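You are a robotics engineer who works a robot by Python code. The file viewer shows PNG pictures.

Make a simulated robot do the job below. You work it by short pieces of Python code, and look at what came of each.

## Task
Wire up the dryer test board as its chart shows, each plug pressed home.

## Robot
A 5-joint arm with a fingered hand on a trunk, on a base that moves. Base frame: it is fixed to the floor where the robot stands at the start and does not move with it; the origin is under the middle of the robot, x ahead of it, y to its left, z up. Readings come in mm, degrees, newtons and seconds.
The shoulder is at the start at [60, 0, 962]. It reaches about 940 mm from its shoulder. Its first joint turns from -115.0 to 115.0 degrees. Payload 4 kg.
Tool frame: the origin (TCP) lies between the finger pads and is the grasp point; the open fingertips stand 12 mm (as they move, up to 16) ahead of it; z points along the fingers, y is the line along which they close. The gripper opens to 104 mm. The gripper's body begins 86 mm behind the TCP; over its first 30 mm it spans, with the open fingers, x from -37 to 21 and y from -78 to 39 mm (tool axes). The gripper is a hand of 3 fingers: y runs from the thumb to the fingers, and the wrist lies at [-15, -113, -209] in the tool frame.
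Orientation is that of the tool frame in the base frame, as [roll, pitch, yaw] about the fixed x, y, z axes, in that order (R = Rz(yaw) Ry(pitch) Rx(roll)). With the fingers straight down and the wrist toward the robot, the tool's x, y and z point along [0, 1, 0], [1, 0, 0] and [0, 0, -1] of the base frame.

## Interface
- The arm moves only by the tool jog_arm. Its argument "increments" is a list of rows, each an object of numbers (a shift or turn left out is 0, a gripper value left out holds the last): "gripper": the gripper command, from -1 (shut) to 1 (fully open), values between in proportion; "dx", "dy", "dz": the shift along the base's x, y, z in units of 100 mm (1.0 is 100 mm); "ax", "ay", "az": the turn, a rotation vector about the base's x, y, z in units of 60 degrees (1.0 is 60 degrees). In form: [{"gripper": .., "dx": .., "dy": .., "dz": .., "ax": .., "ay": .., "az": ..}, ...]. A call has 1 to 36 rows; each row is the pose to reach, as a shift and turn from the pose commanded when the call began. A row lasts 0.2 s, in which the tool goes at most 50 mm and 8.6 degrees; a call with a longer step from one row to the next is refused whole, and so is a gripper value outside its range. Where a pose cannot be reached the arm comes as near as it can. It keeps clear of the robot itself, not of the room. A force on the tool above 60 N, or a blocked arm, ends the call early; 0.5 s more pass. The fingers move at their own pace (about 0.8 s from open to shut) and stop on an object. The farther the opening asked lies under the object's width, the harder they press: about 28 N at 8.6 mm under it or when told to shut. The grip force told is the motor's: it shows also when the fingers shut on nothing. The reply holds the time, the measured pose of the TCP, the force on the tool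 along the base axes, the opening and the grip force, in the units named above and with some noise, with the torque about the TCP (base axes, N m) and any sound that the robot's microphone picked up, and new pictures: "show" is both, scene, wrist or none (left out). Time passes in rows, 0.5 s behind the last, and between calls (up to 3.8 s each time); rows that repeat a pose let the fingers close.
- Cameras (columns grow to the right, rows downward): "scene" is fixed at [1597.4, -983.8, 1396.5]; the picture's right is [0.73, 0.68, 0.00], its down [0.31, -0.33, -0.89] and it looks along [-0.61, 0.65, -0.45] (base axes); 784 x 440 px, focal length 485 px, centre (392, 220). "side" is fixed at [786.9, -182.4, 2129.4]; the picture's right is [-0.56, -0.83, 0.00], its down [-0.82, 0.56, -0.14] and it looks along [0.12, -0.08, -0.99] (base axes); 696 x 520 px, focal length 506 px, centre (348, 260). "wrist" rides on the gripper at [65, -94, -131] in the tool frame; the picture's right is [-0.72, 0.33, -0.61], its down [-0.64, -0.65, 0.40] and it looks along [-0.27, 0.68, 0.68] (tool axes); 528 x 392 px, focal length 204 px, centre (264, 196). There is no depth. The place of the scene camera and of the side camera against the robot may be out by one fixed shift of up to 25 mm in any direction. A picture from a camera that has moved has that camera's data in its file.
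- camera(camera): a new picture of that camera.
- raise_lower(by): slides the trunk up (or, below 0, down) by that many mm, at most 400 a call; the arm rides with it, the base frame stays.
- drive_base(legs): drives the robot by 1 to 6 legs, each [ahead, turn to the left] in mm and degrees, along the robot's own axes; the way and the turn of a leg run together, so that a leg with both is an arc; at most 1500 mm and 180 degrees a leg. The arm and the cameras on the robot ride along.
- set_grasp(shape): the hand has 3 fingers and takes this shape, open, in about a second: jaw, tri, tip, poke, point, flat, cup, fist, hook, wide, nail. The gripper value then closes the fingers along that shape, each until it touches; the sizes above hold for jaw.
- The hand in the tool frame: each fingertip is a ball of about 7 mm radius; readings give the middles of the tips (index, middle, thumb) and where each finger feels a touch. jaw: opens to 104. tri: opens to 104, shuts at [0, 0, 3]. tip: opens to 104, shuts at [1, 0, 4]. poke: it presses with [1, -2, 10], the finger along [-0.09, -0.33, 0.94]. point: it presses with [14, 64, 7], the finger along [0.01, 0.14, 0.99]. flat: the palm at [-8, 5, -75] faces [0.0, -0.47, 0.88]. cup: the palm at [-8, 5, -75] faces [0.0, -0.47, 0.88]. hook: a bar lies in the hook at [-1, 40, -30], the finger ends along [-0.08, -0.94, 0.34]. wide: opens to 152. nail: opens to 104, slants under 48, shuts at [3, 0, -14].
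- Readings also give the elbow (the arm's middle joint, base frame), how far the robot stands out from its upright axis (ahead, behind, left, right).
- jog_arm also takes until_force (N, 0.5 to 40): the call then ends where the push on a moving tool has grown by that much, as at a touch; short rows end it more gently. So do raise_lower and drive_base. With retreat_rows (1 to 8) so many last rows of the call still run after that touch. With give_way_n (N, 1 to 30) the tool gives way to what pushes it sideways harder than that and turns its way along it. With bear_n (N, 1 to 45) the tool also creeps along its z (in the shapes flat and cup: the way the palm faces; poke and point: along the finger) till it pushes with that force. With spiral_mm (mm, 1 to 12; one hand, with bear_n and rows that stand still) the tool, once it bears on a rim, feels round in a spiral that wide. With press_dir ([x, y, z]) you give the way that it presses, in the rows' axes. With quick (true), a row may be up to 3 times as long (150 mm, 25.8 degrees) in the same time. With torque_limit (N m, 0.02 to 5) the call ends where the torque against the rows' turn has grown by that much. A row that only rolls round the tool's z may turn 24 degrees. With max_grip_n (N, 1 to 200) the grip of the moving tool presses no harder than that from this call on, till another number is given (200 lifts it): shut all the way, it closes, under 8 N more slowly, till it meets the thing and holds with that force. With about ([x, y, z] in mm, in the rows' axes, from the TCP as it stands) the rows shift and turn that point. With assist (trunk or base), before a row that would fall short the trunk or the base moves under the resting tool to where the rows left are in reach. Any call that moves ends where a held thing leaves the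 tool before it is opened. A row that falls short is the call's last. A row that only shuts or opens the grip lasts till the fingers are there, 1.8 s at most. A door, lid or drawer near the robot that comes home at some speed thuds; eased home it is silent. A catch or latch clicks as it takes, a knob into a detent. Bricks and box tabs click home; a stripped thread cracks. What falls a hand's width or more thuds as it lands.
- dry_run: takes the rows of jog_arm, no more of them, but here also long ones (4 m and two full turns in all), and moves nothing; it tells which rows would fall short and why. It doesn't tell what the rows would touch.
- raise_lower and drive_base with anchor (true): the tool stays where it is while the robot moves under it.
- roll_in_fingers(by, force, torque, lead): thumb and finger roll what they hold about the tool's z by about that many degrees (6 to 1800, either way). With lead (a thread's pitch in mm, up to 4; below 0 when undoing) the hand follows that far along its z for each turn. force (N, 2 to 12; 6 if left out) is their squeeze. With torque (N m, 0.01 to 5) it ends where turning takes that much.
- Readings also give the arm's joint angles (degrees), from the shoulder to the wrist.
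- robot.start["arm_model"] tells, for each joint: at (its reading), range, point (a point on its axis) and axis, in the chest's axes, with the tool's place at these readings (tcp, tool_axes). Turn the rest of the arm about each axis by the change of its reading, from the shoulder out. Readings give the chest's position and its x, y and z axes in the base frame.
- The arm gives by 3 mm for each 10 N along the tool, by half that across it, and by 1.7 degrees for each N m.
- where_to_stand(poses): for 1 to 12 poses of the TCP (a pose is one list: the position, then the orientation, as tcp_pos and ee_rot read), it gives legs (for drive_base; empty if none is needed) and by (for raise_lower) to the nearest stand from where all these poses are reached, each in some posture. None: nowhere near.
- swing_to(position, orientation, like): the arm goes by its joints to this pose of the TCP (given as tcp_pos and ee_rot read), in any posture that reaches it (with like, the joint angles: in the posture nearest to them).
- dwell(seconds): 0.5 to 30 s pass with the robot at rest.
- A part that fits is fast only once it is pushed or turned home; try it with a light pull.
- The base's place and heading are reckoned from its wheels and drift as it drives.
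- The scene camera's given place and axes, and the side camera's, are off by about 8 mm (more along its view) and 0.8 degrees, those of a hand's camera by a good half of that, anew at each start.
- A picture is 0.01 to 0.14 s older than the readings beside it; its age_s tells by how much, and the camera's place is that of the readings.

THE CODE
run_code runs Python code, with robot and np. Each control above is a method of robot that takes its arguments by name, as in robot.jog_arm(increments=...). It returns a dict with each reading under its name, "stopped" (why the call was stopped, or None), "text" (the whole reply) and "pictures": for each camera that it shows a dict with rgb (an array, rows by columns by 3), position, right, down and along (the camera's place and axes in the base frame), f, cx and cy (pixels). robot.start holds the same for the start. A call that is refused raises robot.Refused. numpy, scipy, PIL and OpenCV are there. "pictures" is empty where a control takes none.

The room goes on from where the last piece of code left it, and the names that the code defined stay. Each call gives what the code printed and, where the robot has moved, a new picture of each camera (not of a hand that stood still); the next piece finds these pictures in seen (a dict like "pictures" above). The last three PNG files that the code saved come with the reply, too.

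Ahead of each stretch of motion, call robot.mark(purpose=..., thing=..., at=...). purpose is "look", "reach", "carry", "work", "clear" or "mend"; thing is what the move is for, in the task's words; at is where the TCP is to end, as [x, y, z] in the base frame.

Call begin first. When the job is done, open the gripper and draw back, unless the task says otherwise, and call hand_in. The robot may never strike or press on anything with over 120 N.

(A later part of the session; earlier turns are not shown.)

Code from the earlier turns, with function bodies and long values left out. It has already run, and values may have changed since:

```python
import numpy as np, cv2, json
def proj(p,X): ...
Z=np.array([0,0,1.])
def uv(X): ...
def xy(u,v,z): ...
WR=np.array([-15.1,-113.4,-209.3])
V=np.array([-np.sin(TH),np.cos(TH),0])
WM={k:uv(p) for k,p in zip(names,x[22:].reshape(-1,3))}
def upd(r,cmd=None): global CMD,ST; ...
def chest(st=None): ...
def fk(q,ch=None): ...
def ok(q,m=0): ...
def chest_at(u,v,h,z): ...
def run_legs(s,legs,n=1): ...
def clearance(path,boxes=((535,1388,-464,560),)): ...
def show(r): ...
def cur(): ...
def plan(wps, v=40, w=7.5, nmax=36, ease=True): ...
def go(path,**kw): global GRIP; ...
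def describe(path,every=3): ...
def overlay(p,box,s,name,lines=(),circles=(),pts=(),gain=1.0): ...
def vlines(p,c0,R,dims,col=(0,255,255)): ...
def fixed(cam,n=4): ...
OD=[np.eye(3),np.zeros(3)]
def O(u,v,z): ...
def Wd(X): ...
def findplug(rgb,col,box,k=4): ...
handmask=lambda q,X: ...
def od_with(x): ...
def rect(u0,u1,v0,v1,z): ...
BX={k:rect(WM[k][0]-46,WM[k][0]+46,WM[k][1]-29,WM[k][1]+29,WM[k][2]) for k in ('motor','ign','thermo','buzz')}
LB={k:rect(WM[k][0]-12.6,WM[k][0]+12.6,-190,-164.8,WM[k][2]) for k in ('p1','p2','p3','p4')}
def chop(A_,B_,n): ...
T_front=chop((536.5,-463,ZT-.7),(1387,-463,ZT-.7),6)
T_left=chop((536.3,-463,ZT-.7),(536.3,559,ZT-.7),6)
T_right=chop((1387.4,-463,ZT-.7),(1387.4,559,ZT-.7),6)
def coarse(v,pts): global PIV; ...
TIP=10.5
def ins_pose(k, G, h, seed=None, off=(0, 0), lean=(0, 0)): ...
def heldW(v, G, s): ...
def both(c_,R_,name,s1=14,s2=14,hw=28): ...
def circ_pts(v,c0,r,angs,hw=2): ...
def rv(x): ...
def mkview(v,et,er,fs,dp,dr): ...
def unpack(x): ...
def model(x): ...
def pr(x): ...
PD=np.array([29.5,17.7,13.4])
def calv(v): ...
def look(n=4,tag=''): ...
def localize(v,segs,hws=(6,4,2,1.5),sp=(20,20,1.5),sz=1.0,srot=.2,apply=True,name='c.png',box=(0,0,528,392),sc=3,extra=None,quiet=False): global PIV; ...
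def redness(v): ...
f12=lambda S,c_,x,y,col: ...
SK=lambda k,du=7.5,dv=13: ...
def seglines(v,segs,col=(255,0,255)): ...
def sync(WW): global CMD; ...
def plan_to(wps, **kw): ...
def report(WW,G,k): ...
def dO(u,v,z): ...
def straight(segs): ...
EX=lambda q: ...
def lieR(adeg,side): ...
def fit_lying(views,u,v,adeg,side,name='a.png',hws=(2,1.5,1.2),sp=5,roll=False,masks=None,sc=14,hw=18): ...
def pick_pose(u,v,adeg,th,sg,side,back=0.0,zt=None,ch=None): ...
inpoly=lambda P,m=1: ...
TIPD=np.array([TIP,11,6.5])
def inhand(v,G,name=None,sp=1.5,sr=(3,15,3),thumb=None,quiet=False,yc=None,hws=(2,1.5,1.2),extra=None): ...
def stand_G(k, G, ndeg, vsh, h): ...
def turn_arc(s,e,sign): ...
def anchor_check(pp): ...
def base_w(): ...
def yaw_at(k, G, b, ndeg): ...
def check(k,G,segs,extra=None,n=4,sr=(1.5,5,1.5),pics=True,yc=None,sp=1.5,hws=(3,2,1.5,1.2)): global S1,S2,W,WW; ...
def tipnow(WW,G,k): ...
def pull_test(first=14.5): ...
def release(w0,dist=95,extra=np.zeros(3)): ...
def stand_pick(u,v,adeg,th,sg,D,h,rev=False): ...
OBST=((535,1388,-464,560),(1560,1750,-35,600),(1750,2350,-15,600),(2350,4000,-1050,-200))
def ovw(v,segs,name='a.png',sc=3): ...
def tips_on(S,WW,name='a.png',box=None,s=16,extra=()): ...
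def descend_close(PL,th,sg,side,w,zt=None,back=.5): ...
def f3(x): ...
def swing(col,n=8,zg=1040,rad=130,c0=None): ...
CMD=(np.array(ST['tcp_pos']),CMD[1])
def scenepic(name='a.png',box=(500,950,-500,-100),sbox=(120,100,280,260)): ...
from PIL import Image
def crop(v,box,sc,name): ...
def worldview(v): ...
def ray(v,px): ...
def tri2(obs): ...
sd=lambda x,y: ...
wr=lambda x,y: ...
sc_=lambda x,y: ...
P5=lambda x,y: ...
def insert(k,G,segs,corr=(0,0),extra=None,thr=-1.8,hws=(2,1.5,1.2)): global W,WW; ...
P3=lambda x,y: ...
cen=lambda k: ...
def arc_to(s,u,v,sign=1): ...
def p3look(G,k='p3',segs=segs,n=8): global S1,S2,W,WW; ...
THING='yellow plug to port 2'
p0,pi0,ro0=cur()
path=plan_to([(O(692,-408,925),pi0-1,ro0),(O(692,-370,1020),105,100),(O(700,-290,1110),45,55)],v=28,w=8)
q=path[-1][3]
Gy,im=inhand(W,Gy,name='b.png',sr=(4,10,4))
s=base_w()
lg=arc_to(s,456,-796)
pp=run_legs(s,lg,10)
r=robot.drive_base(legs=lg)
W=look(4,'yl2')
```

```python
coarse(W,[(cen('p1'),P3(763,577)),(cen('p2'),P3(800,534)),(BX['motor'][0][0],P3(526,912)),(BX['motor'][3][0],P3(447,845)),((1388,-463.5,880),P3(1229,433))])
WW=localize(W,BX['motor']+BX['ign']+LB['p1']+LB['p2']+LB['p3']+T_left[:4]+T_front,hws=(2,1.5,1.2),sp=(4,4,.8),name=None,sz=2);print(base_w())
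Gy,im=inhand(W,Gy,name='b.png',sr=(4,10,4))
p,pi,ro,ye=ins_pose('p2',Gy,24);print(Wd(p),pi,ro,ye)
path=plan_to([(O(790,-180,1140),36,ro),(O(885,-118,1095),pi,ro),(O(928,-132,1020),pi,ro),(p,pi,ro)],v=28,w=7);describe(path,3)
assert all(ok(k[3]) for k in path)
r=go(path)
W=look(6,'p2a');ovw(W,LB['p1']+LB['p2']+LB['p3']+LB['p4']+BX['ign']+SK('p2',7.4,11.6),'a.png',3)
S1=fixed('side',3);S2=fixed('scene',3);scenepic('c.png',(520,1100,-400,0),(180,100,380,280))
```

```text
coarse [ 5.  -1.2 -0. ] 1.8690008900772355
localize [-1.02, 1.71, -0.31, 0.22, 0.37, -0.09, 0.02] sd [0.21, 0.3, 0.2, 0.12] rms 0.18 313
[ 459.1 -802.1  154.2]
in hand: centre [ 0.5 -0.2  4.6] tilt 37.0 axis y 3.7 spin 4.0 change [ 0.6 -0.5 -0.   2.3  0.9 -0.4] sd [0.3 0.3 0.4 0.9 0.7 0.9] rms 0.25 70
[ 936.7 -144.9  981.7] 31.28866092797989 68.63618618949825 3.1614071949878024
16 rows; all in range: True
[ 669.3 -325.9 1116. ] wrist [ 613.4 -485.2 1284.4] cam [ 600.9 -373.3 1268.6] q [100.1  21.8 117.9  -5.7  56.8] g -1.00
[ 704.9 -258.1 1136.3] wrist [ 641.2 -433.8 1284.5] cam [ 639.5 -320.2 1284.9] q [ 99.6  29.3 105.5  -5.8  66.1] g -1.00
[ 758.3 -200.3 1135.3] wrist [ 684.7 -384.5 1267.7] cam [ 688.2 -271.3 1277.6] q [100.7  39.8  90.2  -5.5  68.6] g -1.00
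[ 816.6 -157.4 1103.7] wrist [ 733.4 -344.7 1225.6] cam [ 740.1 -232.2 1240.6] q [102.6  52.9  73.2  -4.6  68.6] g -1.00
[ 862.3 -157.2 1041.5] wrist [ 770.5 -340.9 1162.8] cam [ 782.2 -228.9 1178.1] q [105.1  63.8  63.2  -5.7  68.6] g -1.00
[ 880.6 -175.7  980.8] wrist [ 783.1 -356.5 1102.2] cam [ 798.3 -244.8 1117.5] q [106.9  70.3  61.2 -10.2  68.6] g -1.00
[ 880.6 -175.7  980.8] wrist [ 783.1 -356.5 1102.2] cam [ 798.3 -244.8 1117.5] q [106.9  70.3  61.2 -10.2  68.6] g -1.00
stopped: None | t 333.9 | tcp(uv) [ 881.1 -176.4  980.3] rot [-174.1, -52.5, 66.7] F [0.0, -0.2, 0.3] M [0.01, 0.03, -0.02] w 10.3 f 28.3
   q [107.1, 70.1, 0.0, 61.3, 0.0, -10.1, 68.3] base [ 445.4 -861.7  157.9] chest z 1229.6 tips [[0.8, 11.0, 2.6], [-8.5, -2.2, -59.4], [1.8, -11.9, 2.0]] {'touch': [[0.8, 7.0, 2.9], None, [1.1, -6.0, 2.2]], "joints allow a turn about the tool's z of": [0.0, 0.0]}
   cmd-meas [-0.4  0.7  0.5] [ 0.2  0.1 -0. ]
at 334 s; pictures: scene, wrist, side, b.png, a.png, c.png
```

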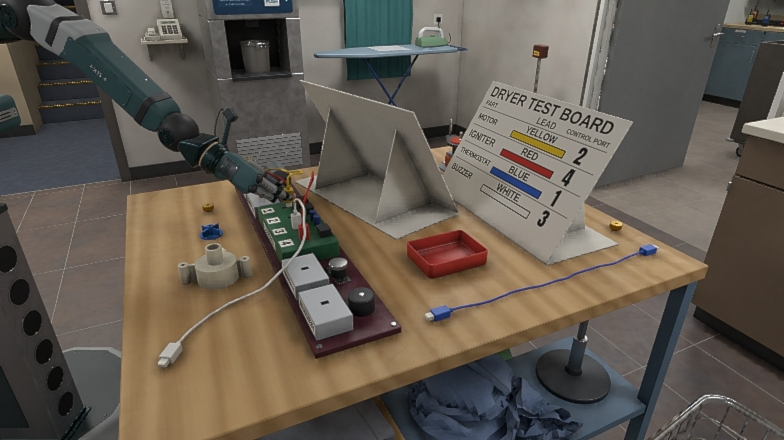

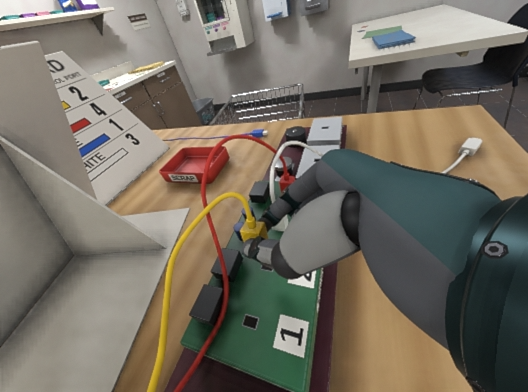

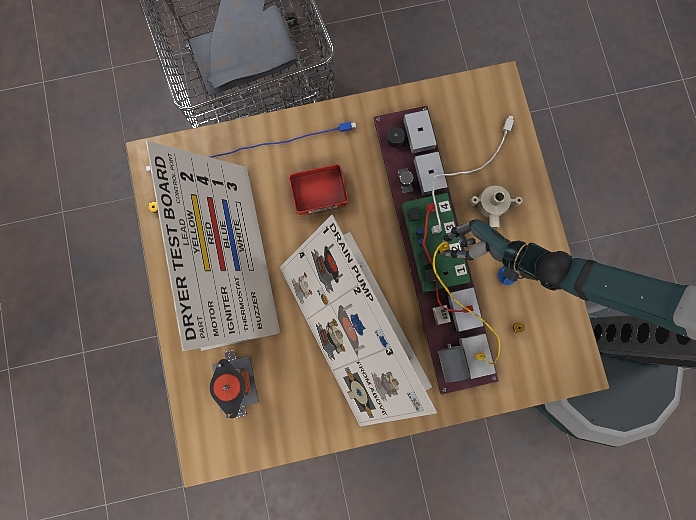

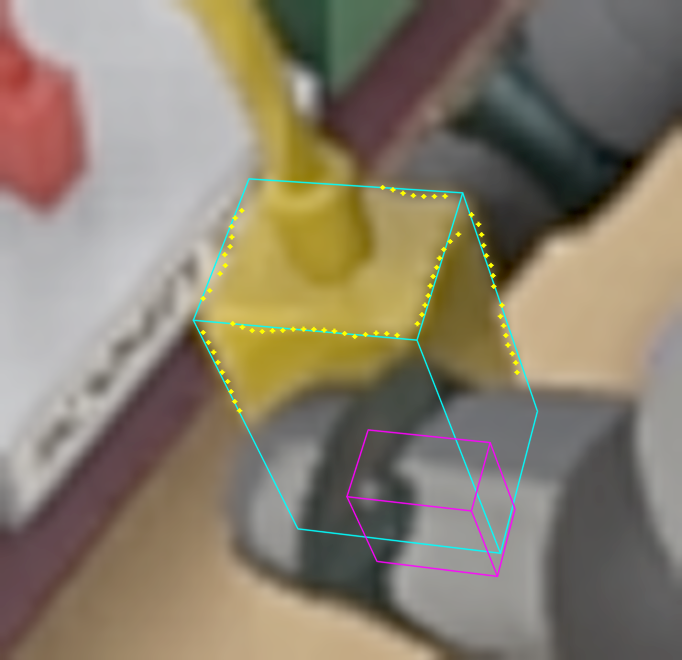

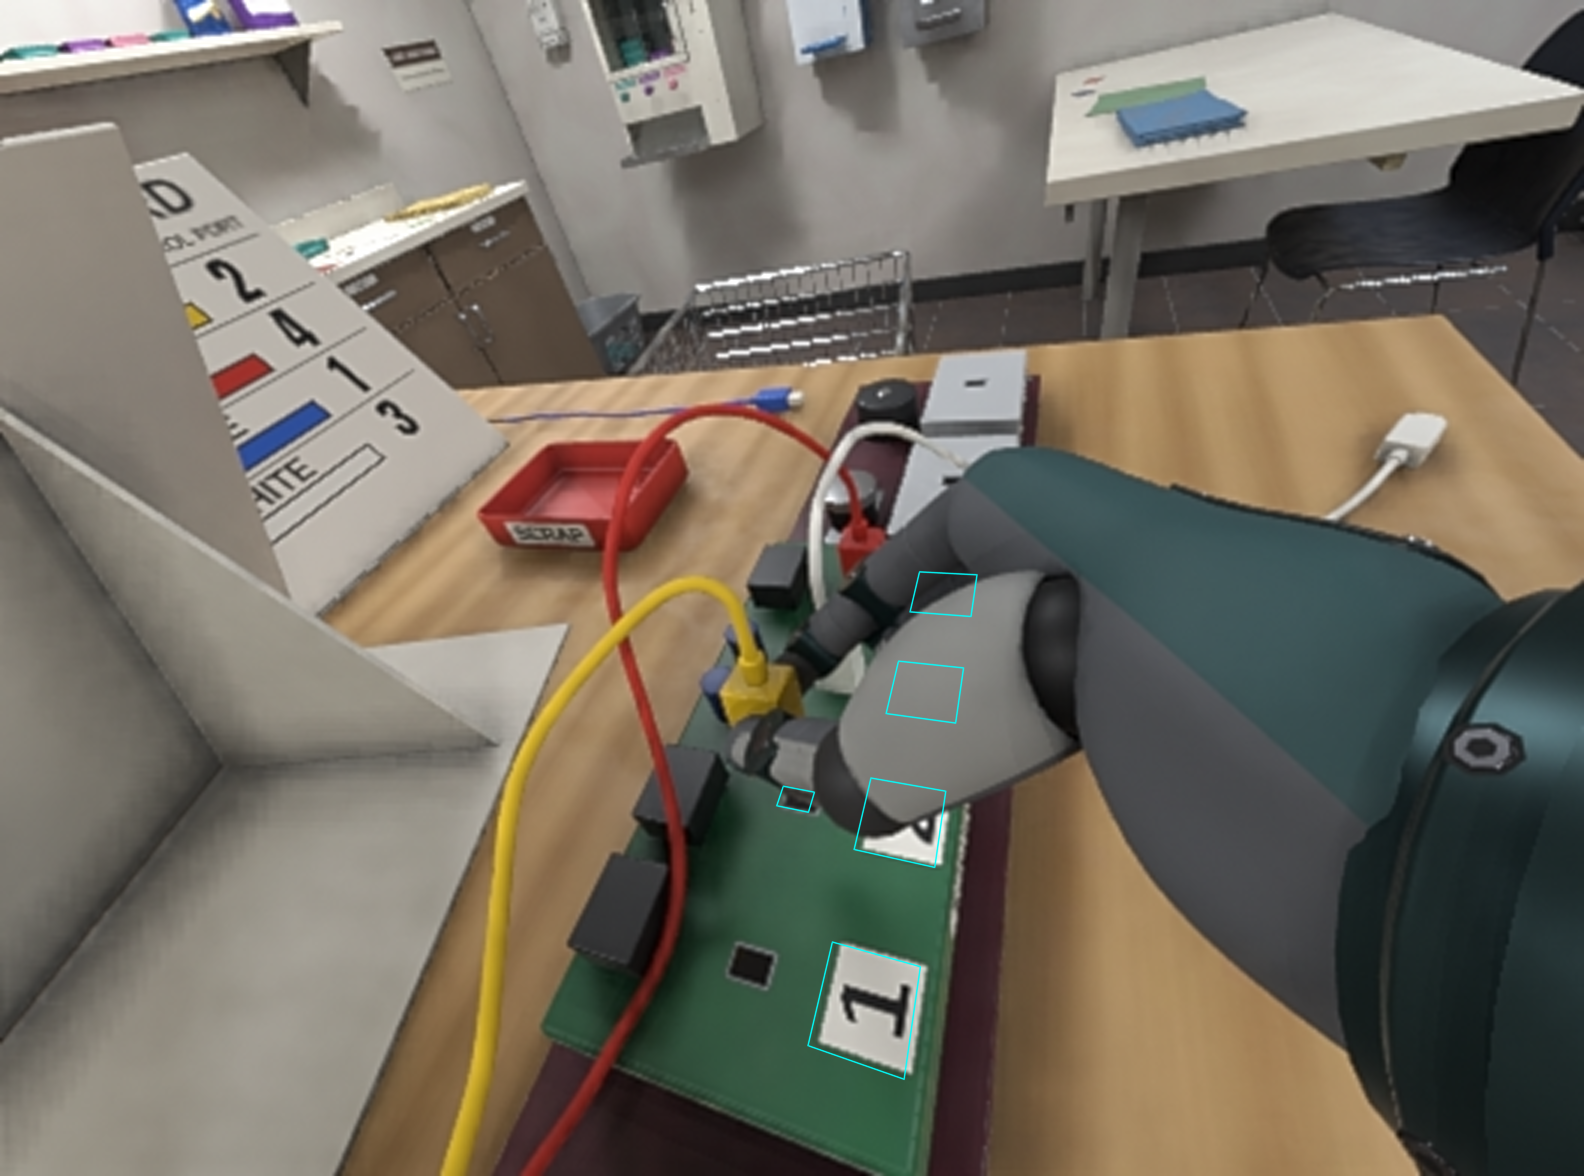

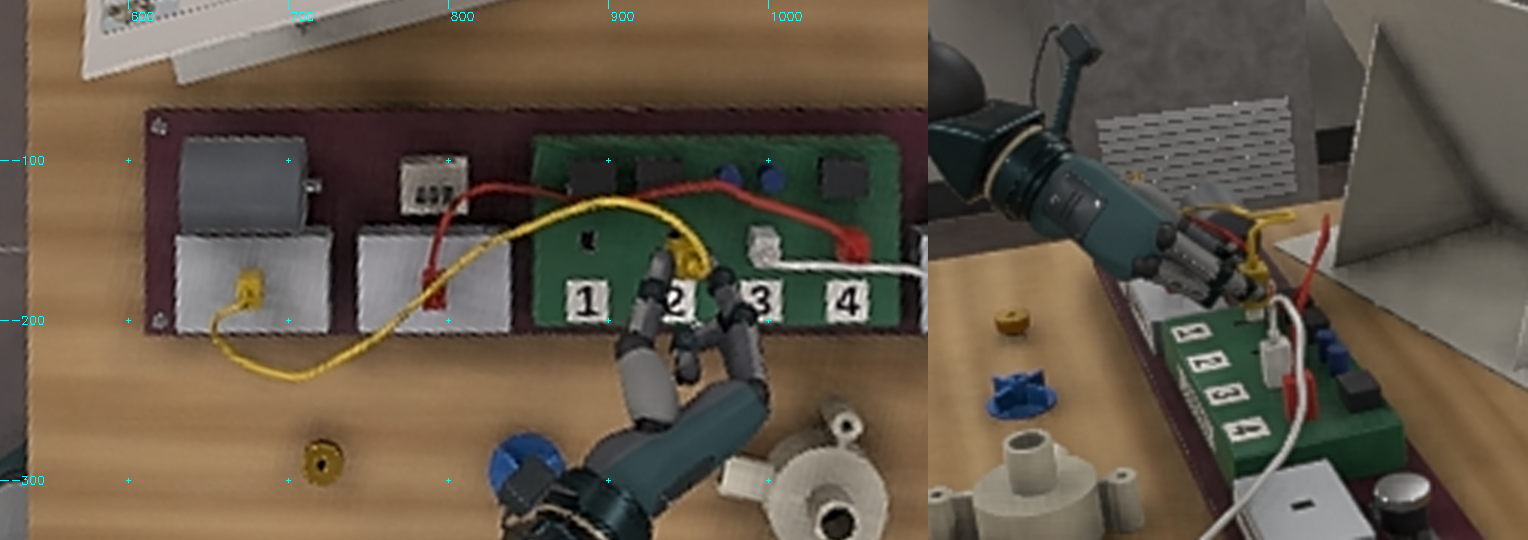

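```python
segs=LB['p1']+LB['p2']+SK('p1',9.0,13.1)+BX['buzz']+T_front+T_right[:2]
coarse(W,[(cen('p1'),P3(871,1008)),(WM['p1'],P3(751,966)),(WM['buzz'],P3(976,383))])
WW=localize(W,segs,hws=(2,1.5,1.2),sp=(3,3,.4),name='c.png',sz=3)
G2,im=inhand(W,Gy,name='b.png',sr=(4,8,4),yc=Gy[0][1]);report(WW,Gy,'p2');c_,R_=report(WW,G2,'p2')
S1=fixed('side',8);S2=fixed('scene',8);both(c_,R_,'a.png',16,16,16)
```

```text
coarse [ 0.7 -1.5 -0.1] 0.766279655091517
localize [0.98, 0.45, -0.1, 4.34, 0.55, 0.43, 0.02] sd [0.06, 0.09, 0.18, 0.3] rms 0.28 253
in hand: centre [ 1.3 -0.6  4. ] tilt 37.0 axis y -0.9 spin 0.8 change [ 0.8 -0.4 -0.6  0.2 -0.   5.6] sd [0.2 0.3 0.4 0.9 0.6 0.8] rms 0.24 79
tip end - socket [-0.7 -0.8 28.1] lean [-0.5  0.1] yaw 3.4
tip end - socket [-3.1 -0.8 29.2] lean [-5.  0.] yaw 0.2
at 334 s; pictures: c.png, b.png, a.png
```

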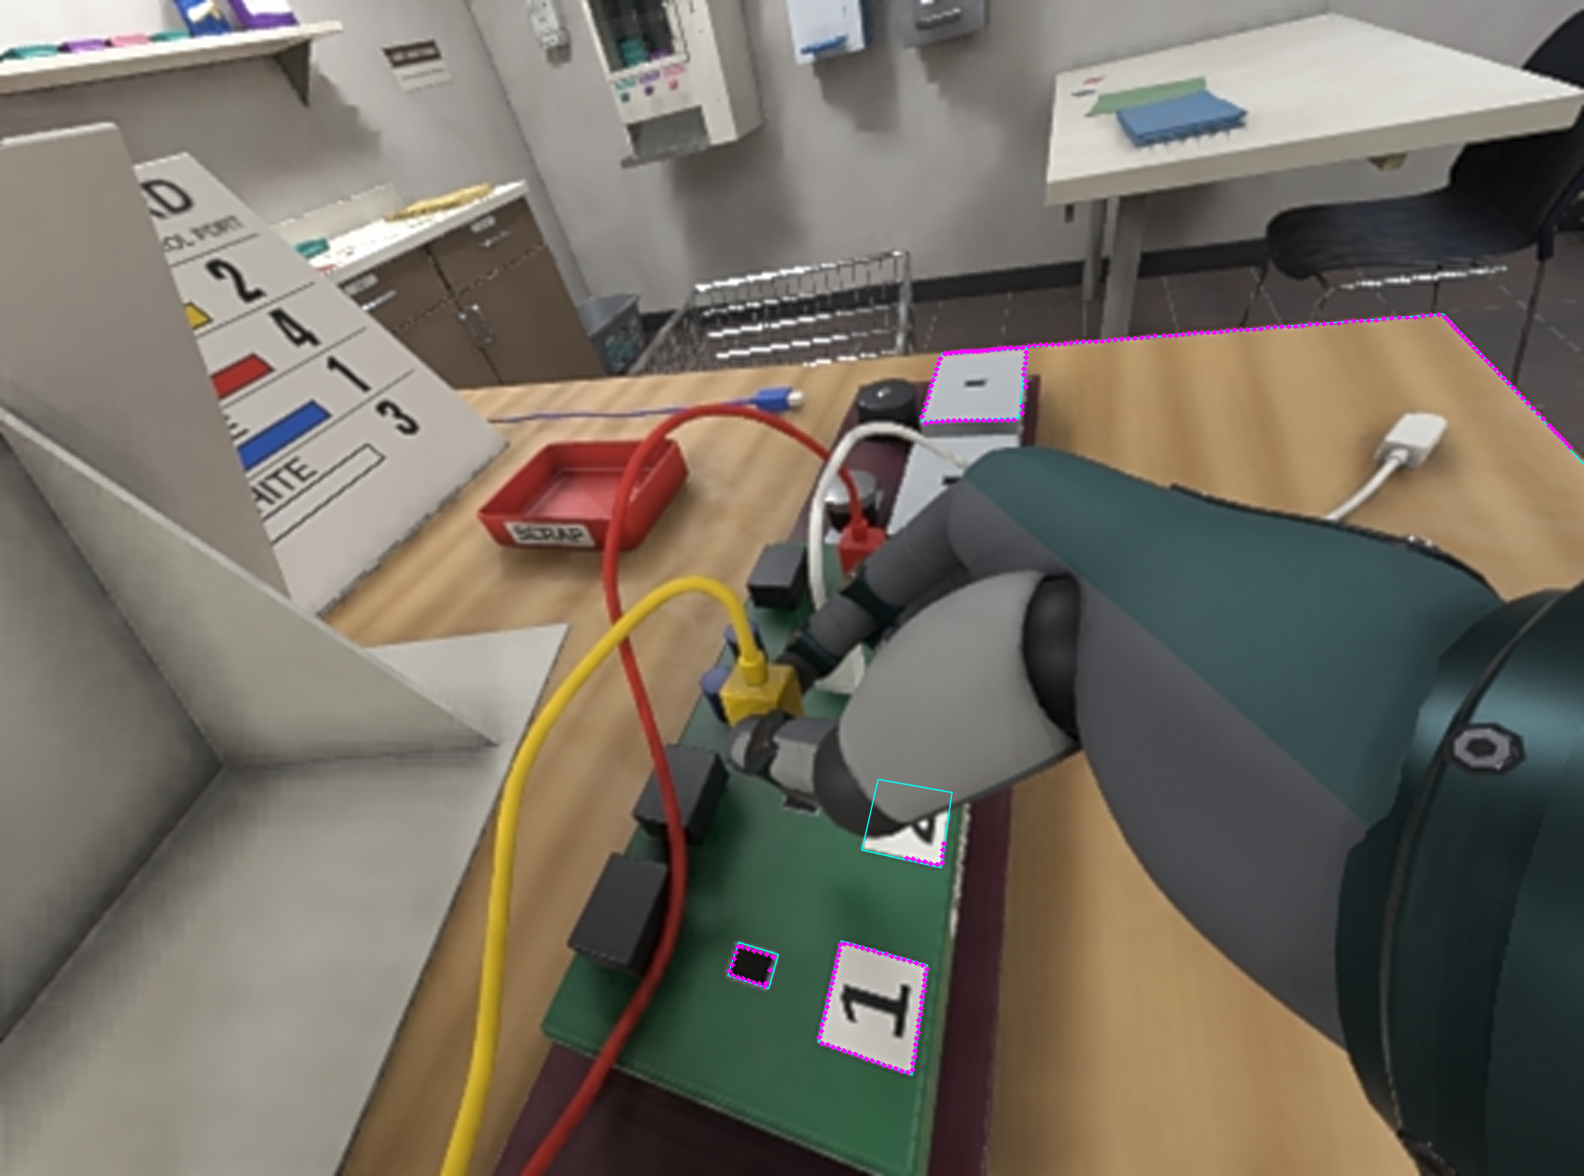

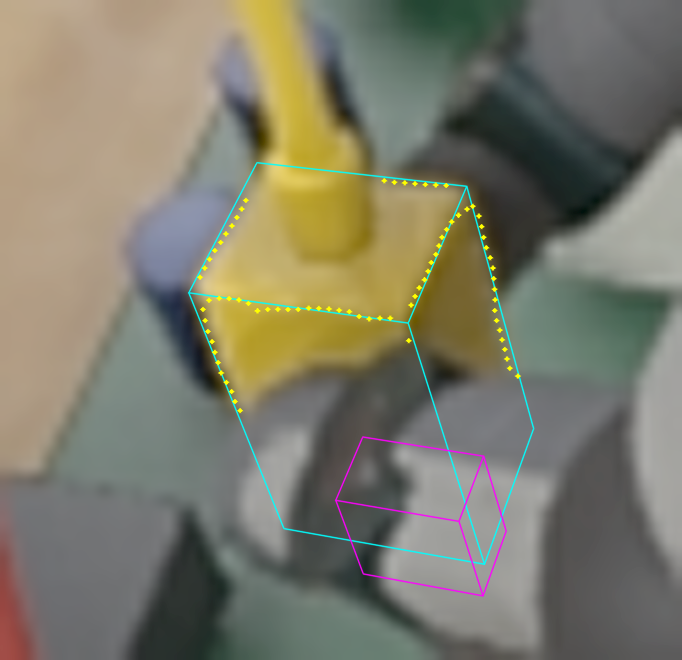

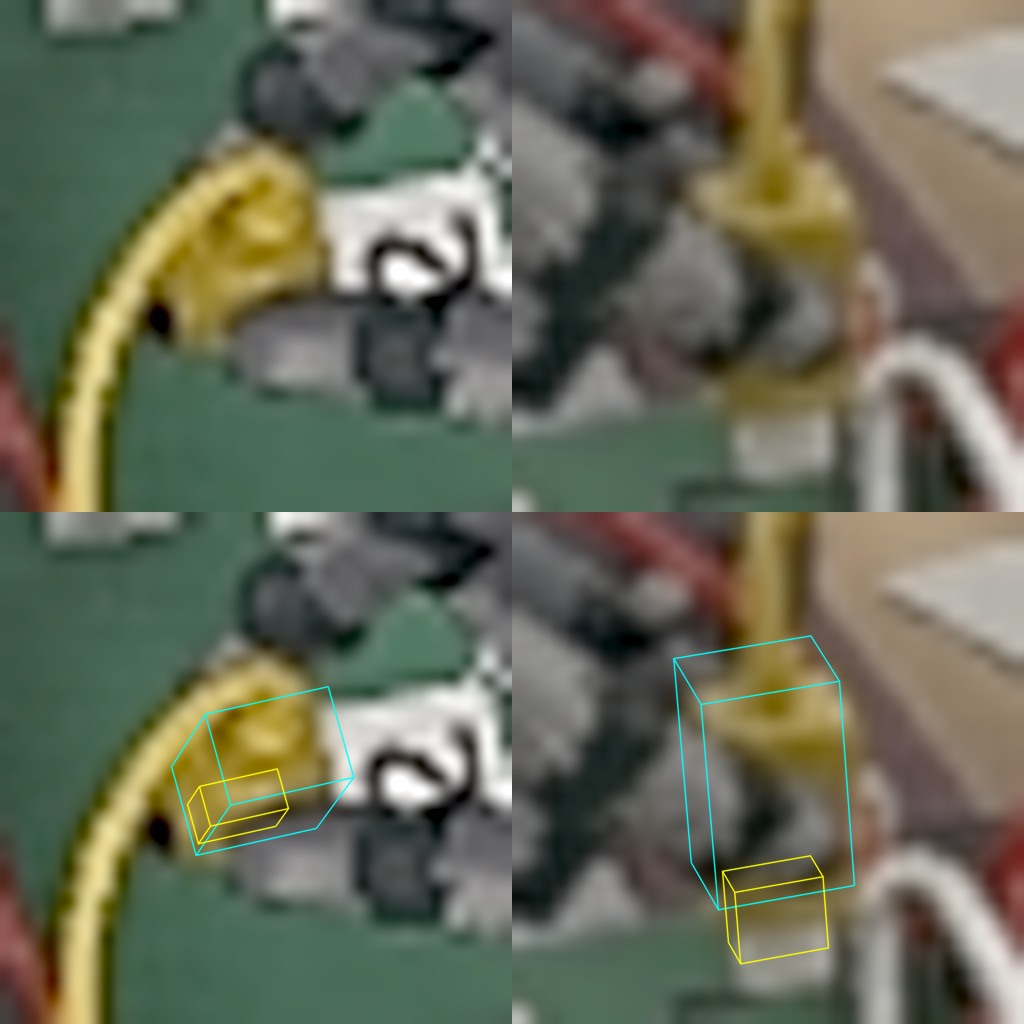

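```python
Gy=G2;sync(WW)
p,pi,ro,ye=ins_pose('p2',Gy,7,off=(-1.2,-.7),lean=(-1,0));print(Wd(p),pi,ro,ye,cur())
path=plan([(p+10*Z,pi,ro),(p,pi,ro)],v=8,w=2.5)
r=go(path,until_force=4)
segs=LB['p1']+SK('p1',8.2,12.4)+BX['buzz']+T_front+T_right[:2]
Gy2=check('p2',Gy,segs,hws=(2.5,1.5,1.2),n=8,sr=(3,6,3))
S1=fixed('side',8);S2=fixed('scene',10);c_,R_=report(WW,Gy2,'p2');both(c_,R_,'a.png',16,16,16)
def slotpic(S,k,c_,R_,name,hw=14,sc=22):
    q=proj(S,xy(*WM[k])+12*Z);box=(int(q[0])-hw,int(q[1])-hw,int(q[0])+hw,int(q[1])+hw)
    a=overlay(S,box,sc,None,gain=1.5);b=overlay(S,box,sc,None,vlines(S,c_,R_,PD)+vlines(S,c_+R_[:,0]*(PD[0]/2+TIP/2),R_,TIPD,(255,255,0))+seglines(S,SK(k,7.4,11.6)),gain=1.5)
    Image.fromarray(np.hstack([a,b])).save(name)
slotpic(S2,'p2',c_,R_,'c.png',16,20)
```

```text
[ 936.3 -145.7  963.7] 28.799033337953393 65.72855325969158 1.469461433316198 (array([ 757.1, -485.8,  984.9]), np.float64(31.5734043518845), np.float64(68.93138506750745))
stopped: None | t 335.4 | tcp(uv) [ 881.6 -175.6  959.4] rot [179.2, -52.9, 73.6] F [0.3, 0.3, 0.1] M [0.01, -0.03, -0.02] w 10.3 f 27.6
   q [107.1, 73.4, 0.0, 60.4, 0.0, -15.2, 65.2] base [ 445.4 -861.6  157.8] chest z 1229.6 tips [[0.8, 11.0, 2.6], [-8.5, -2.2, -59.4], [1.4, -11.3, 2.5]] {'touch': [[0.6, 6.8, 3.3], None, [-0.1, -6.8, 1.9]], "joints allow a turn about the tool's z of": [0.0, 0.0]}
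   cmd-meas [ 0.3 -2.   3.4] [ 0.1  0.6 -0.2]
localize [0.29, 2.35, 0.03, 5.59, 0.7, 0.47, -0.01] sd [0.07, 0.08, 0.17, 0.28] rms 0.24 217
in hand: centre [ 1.3 -0.9  3.3] tilt 37.2 axis y 1.5 spin 2.8 change [-0.  -0.2 -0.7  0.1  0.2 -3.1] sd [0.2 0.3 0.4 0.9 0.6 0.7] rms 0.24 78
tip end - socket [-2.  -0.3  7.5] lean [-1.1  0.4] yaw 1.7
tip end - socket [-1.1 -0.8  7.9] lean [1.2 0.6] yaw 3.7
tip end - socket [-1.1 -0.8  7.9] lean [1.2 0.6] yaw 3.7
at 335 s; pictures: scene, wrist, side, b.png, a.png, c.png
```

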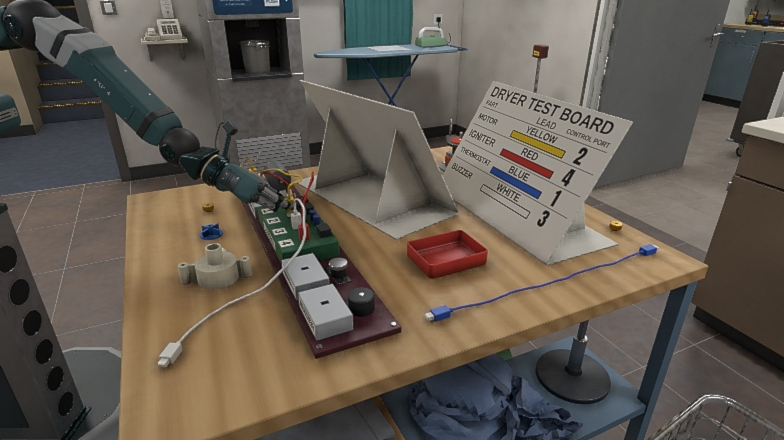

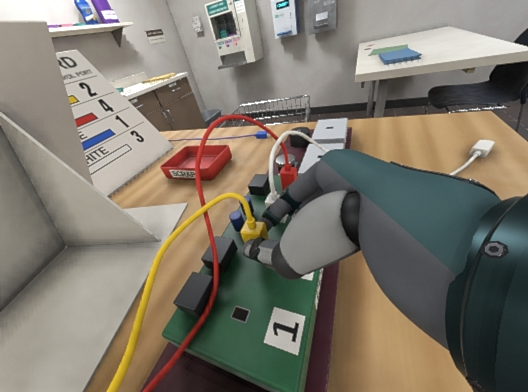

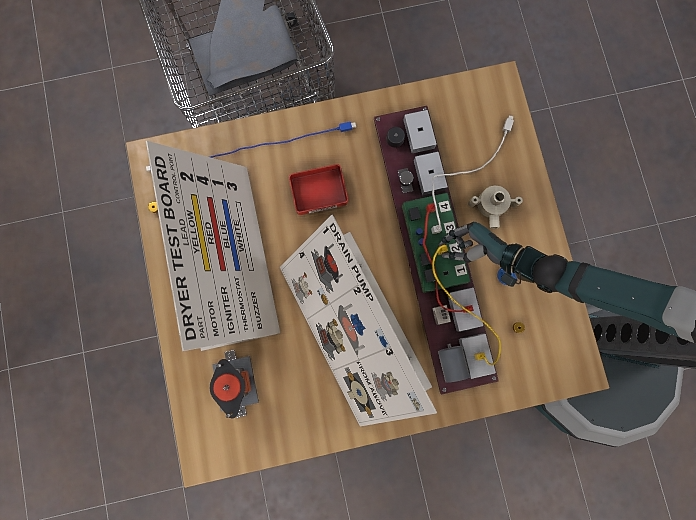

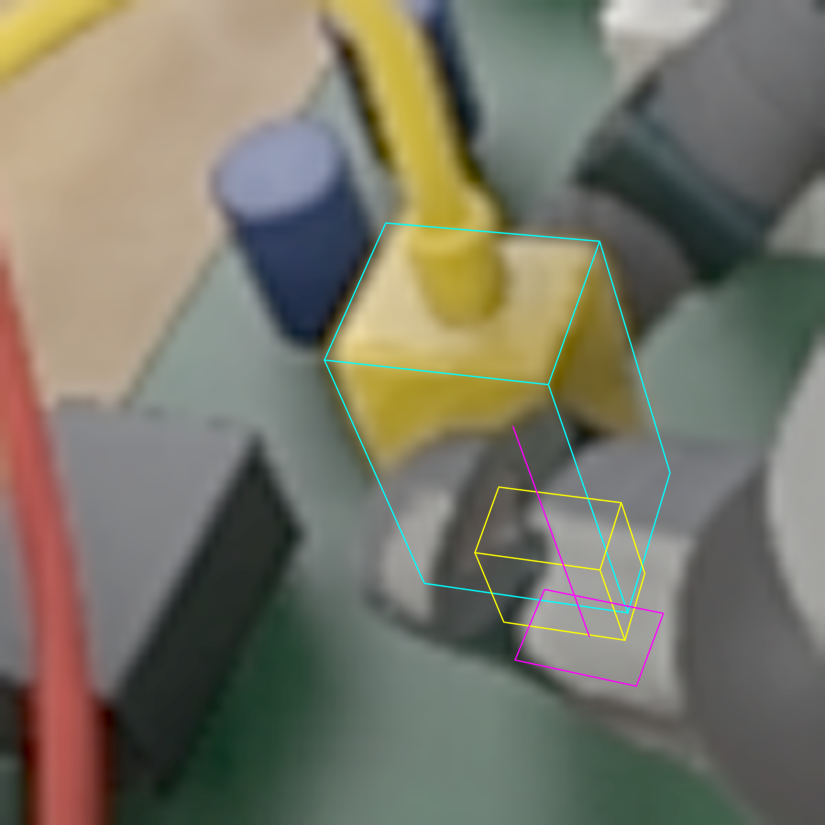

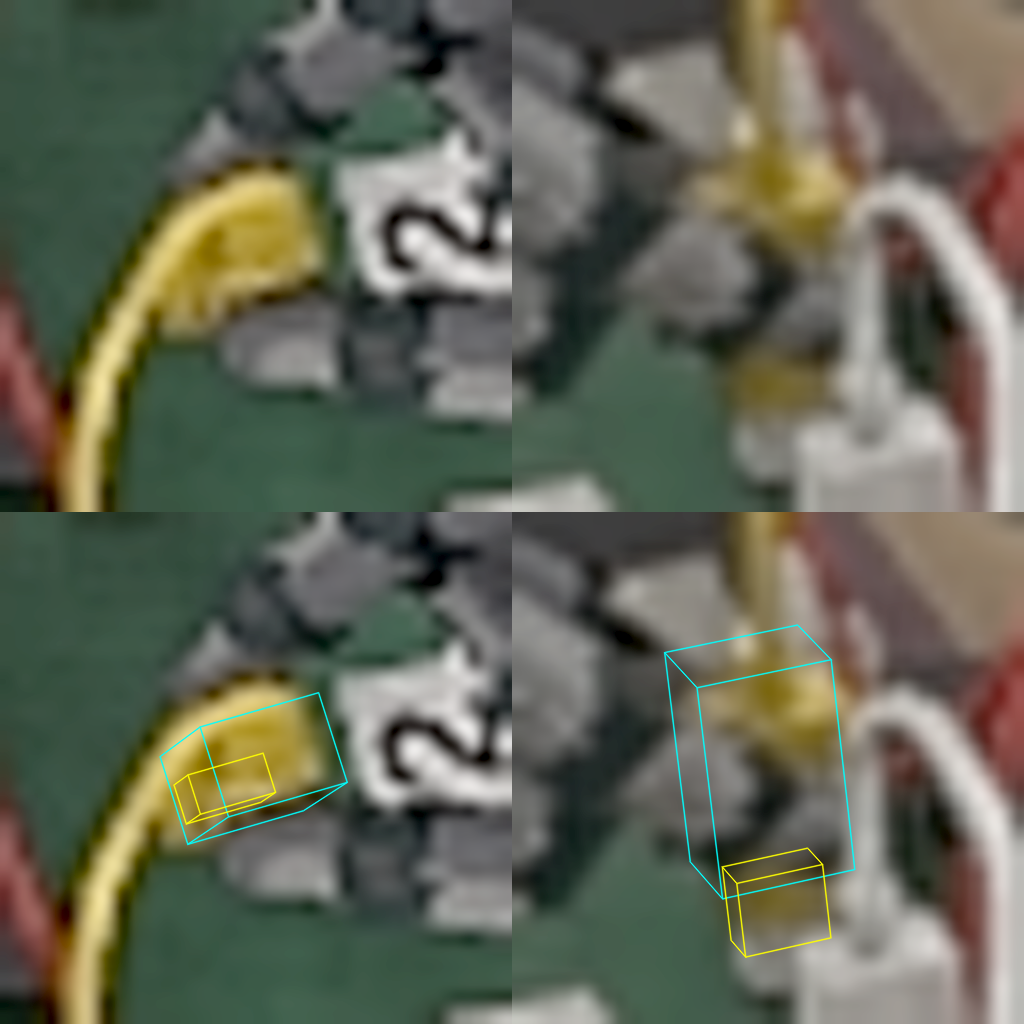

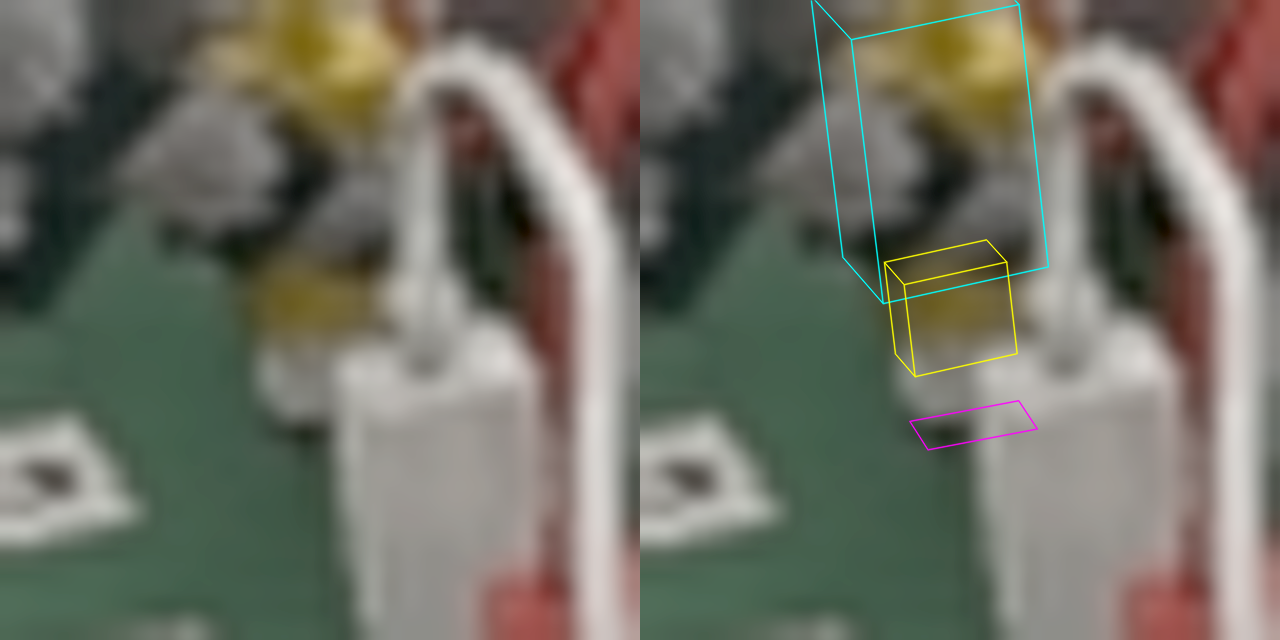

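```python
def LBs(k,sz):
    c=cen(k);h=sz/2;P=[c+[-h,-h,0],c+[h,-h,0],c+[h,h,0],c+[-h,h,0]];return [(P[i],P[(i+1)%4]) for i in range(4)]
OD0=[OD[0].copy(),OD[1].copy()]
for sz in (25.2,24.8,24.4,24.0):
    WW2=localize(W,LBs('p1',sz)+BX['buzz']+T_front+T_right[:2],hws=(2.5,1.5,1.2),sp=(3,3,.3),name=None,sz=3,apply=False);print(sz,end=' ');report(WW2,Gy2,'p2')
WW2=localize(W,LBs('p1',24.8)+LBs('p2',24.8)+BX['buzz']+T_front+T_right[:2],hws=(2.5,1.5,1.2),sp=(3,3,.3),name='c.png',sz=3,apply=False);report(WW2,Gy2,'p2')
for S,nm in ((S1,'a.png'),):
    cw=xy(WM['p3'][0],WM['p3'][1],930+PD[0]/2);Rp=np.stack([-Z,V,np.cross(-Z,V)],1);cy=xy(WM['p2'][0],WM['p2'][1],930+3.5+TIP+PD[0]/2)
    q=proj(S,(cw+cy)/2);box=(int(q[0])-18,int(q[1])-22,int(q[0])+18,int(q[1])+22)
    a=overlay(S,box,18,None,gain=1.3);b=overlay(S,box,18,None,vlines(S,cw,Rp,PD)+vlines(S,cy,Rp,PD),gain=1.3)
    Image.fromarray(np.hstack([a,b])).save(nm)
S=S2;q=proj(S,(cw+cy)/2);box=(int(q[0])-18,int(q[1])-22,int(q[0])+18,int(q[1])+22)
a=overlay(S,box,18,None,gain=1.3);b=overlay(S,box,18,None,vlines(S,cw,Rp,PD)+vlines(S,cy,Rp,PD)+vlines(S,cy-Z*(PD[0]/2+TIP/2),Rp,TIPD,(255,255,0)),gain=1.3)
Image.fromarray(np.hstack([a,b])).save('b.png')
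```

```text
localize [0.14, 0.04, -0.01, 6.08, 0.7, 0.55, 0.0] sd [0.07, 0.08, 0.17, 0.29] rms 0.20 194
25.2 tip end - socket [-1.3 -0.8  8.4] lean [1.2 0.6] yaw 3.7
localize [-0.24, -0.29, 0.05, 4.46, 0.67, 0.33, -0.02] sd [0.07, 0.08, 0.17, 0.29] rms 0.19 192
24.8 tip end - socket [-0.8 -0.5  6.8] lean [1.4 0.6] yaw 3.6
localize [-0.63, -0.65, 0.1, 2.82, 0.59, 0.14, -0.04] sd [0.08, 0.09, 0.17, 0.31] rms 0.22 190
24.4 tip end - socket [-0.3 -0.2  5.2] lean [1.6 0.6] yaw 3.6
localize [-1.1, -1.15, 0.14, 0.83, 0.43, -0.02, -0.06] sd [0.08, 0.09, 0.17, 0.34] rms 0.29 192
24.0 tip end - socket [0.3 0.2 3.2] lean [1.8 0.5] yaw 3.5
localize [-0.24, -0.29, 0.05, 4.46, 0.67, 0.33, -0.02] sd [0.07, 0.08, 0.17, 0.29] rms 0.19 192
tip end - socket [-0.8 -0.5  6.8] lean [1.4 0.6] yaw 3.6
at 335 s; pictures: c.png, a.png, b.png
```

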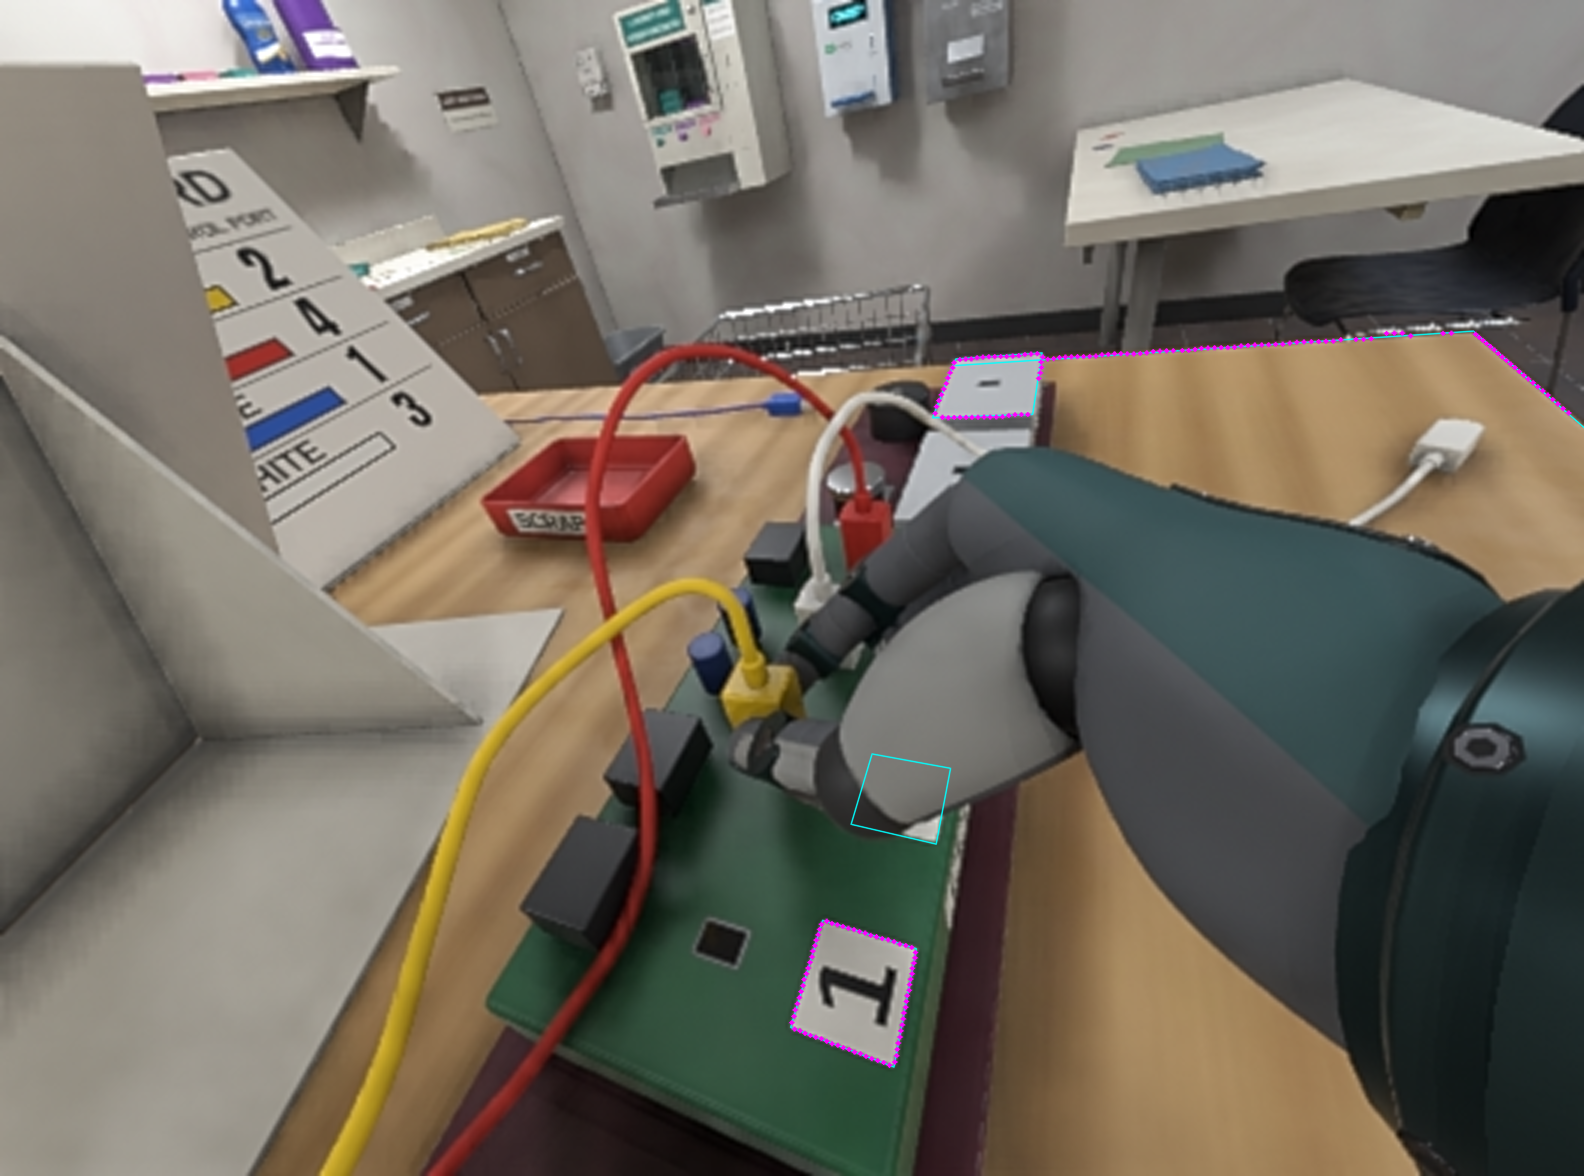

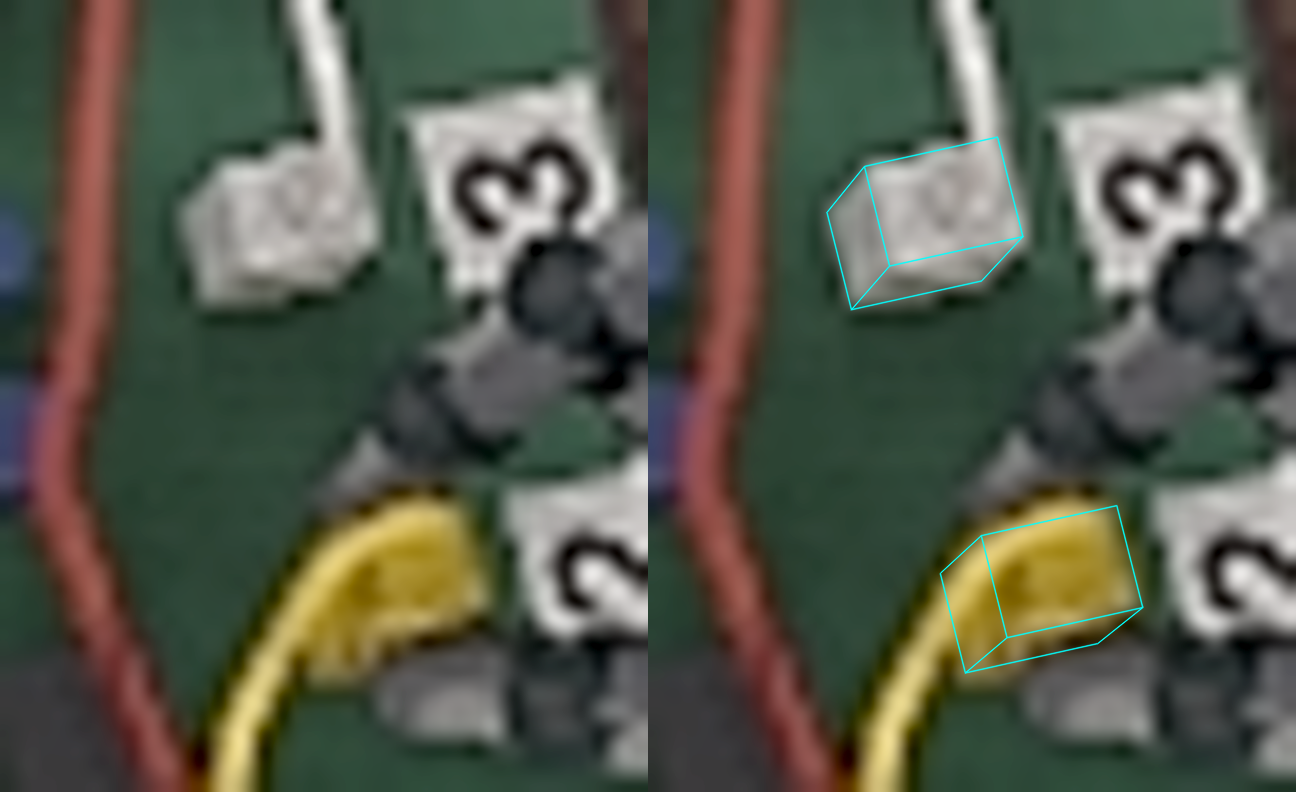

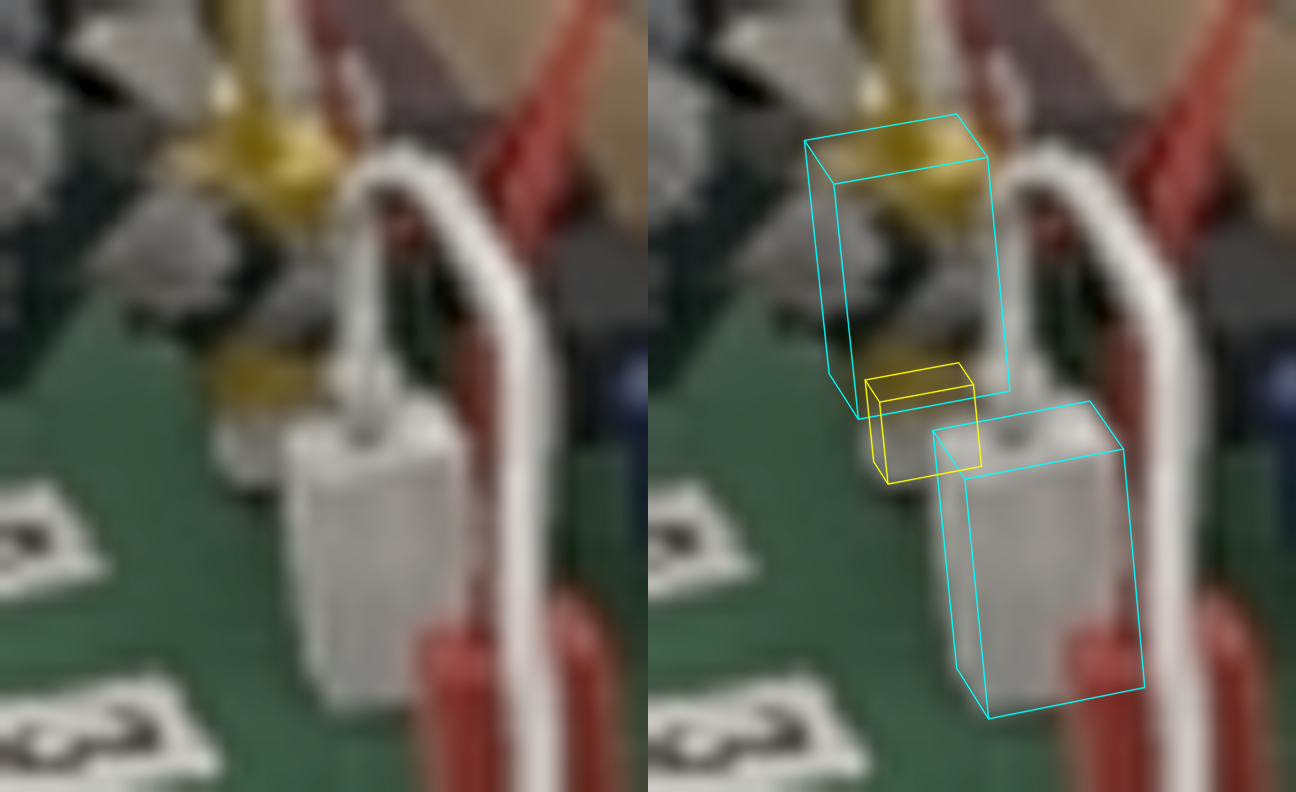

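```python
Gy=Gy2;THING='yellow plug into port 2'
segs=LBs('p1',24.3)+BX['buzz']+T_front+T_right[:2]
WW=localize(W,segs,hws=(2.5,1.5,1.2),sp=(3,3,.3),name=None,sz=3);print(tipnow(WW,Gy,'p2'))
r,G2=insert('p2',Gy,segs,corr=(.2,.6),hws=(2.5,1.5,1.2))
G3=check('p2',G2,segs,hws=(2.5,1.5,1.2))
```

```text
localize [-0.75, -0.78, 0.11, 2.31, 0.55, 0.09, -0.05] sd [0.08, 0.09, 0.17, 0.31] rms 0.24 191
[-0.2 -0.1  4.7]
stopped: stopped in row 9: the force on the tool changed by as much as was asked; the commanded pose now lies on the row's line, as far along as the tool got | t 337.8 | tcp(uv) [ 882.9 -174.6  954.3] rot [179.1, -53.1, 73.6] F [-0.8, 0.4, 2.0] M [-0.01, 0.05, -0.02] w 10.3 f 27.8
   q [107.1, 74.3, 0.0, 59.5, 0.0, -15.6, 65.3] base [ 445.2 -861.8  157.9] chest z 1229.6 tips [[0.8, 11.0, 2.6], [-8.5, -2.2, -59.4], [1.4, -11.3, 2.5]] {'touch': [[0.2, 6.5, 3.0], None, [-0.1, -7.3, 2.7]], "joints allow a turn about the tool's z of": [0.0, 0.0], 'stopped in row 9': "the force on the tool changed by as much as was asked; the commanded pose now lies on the row's line, as far along as the tool got"}
   cmd-meas [-0.8 -2.3 -7.2] [-0.1  0.7 -0.1]
localize [-0.1, -0.72, 0.06, 1.3, 0.45, 0.11, -0.03] sd [0.08, 0.09, 0.17, 0.31] rms 0.28 207
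tip [ 0.8 -0.3  0.4]
NOT IN
localize [-0.01, 0.01, 0.03, 1.28, 0.46, 0.1, -0.01] sd [0.08, 0.09, 0.17, 0.31] rms 0.28 206
in hand: centre [ 1.4 -1.2  3. ] tilt 36.2 axis y 1.6 spin 3.4 change [ 0.1 -0.1 -0.2  0.1  0.1 -0.1] sd [0.2 0.3 0.4 0.7 0.6 0.7] rms 0.23 79
tip end - socket [ 0.8 -0.3  0.3] lean [ 1.9 -0.2] yaw 3.9
tip end - socket [ 0.7 -0.3  0.5] lean [ 1.9 -0.1] yaw 4.1
at 338 s; pictures: scene, wrist, side, a.png, b.png
```

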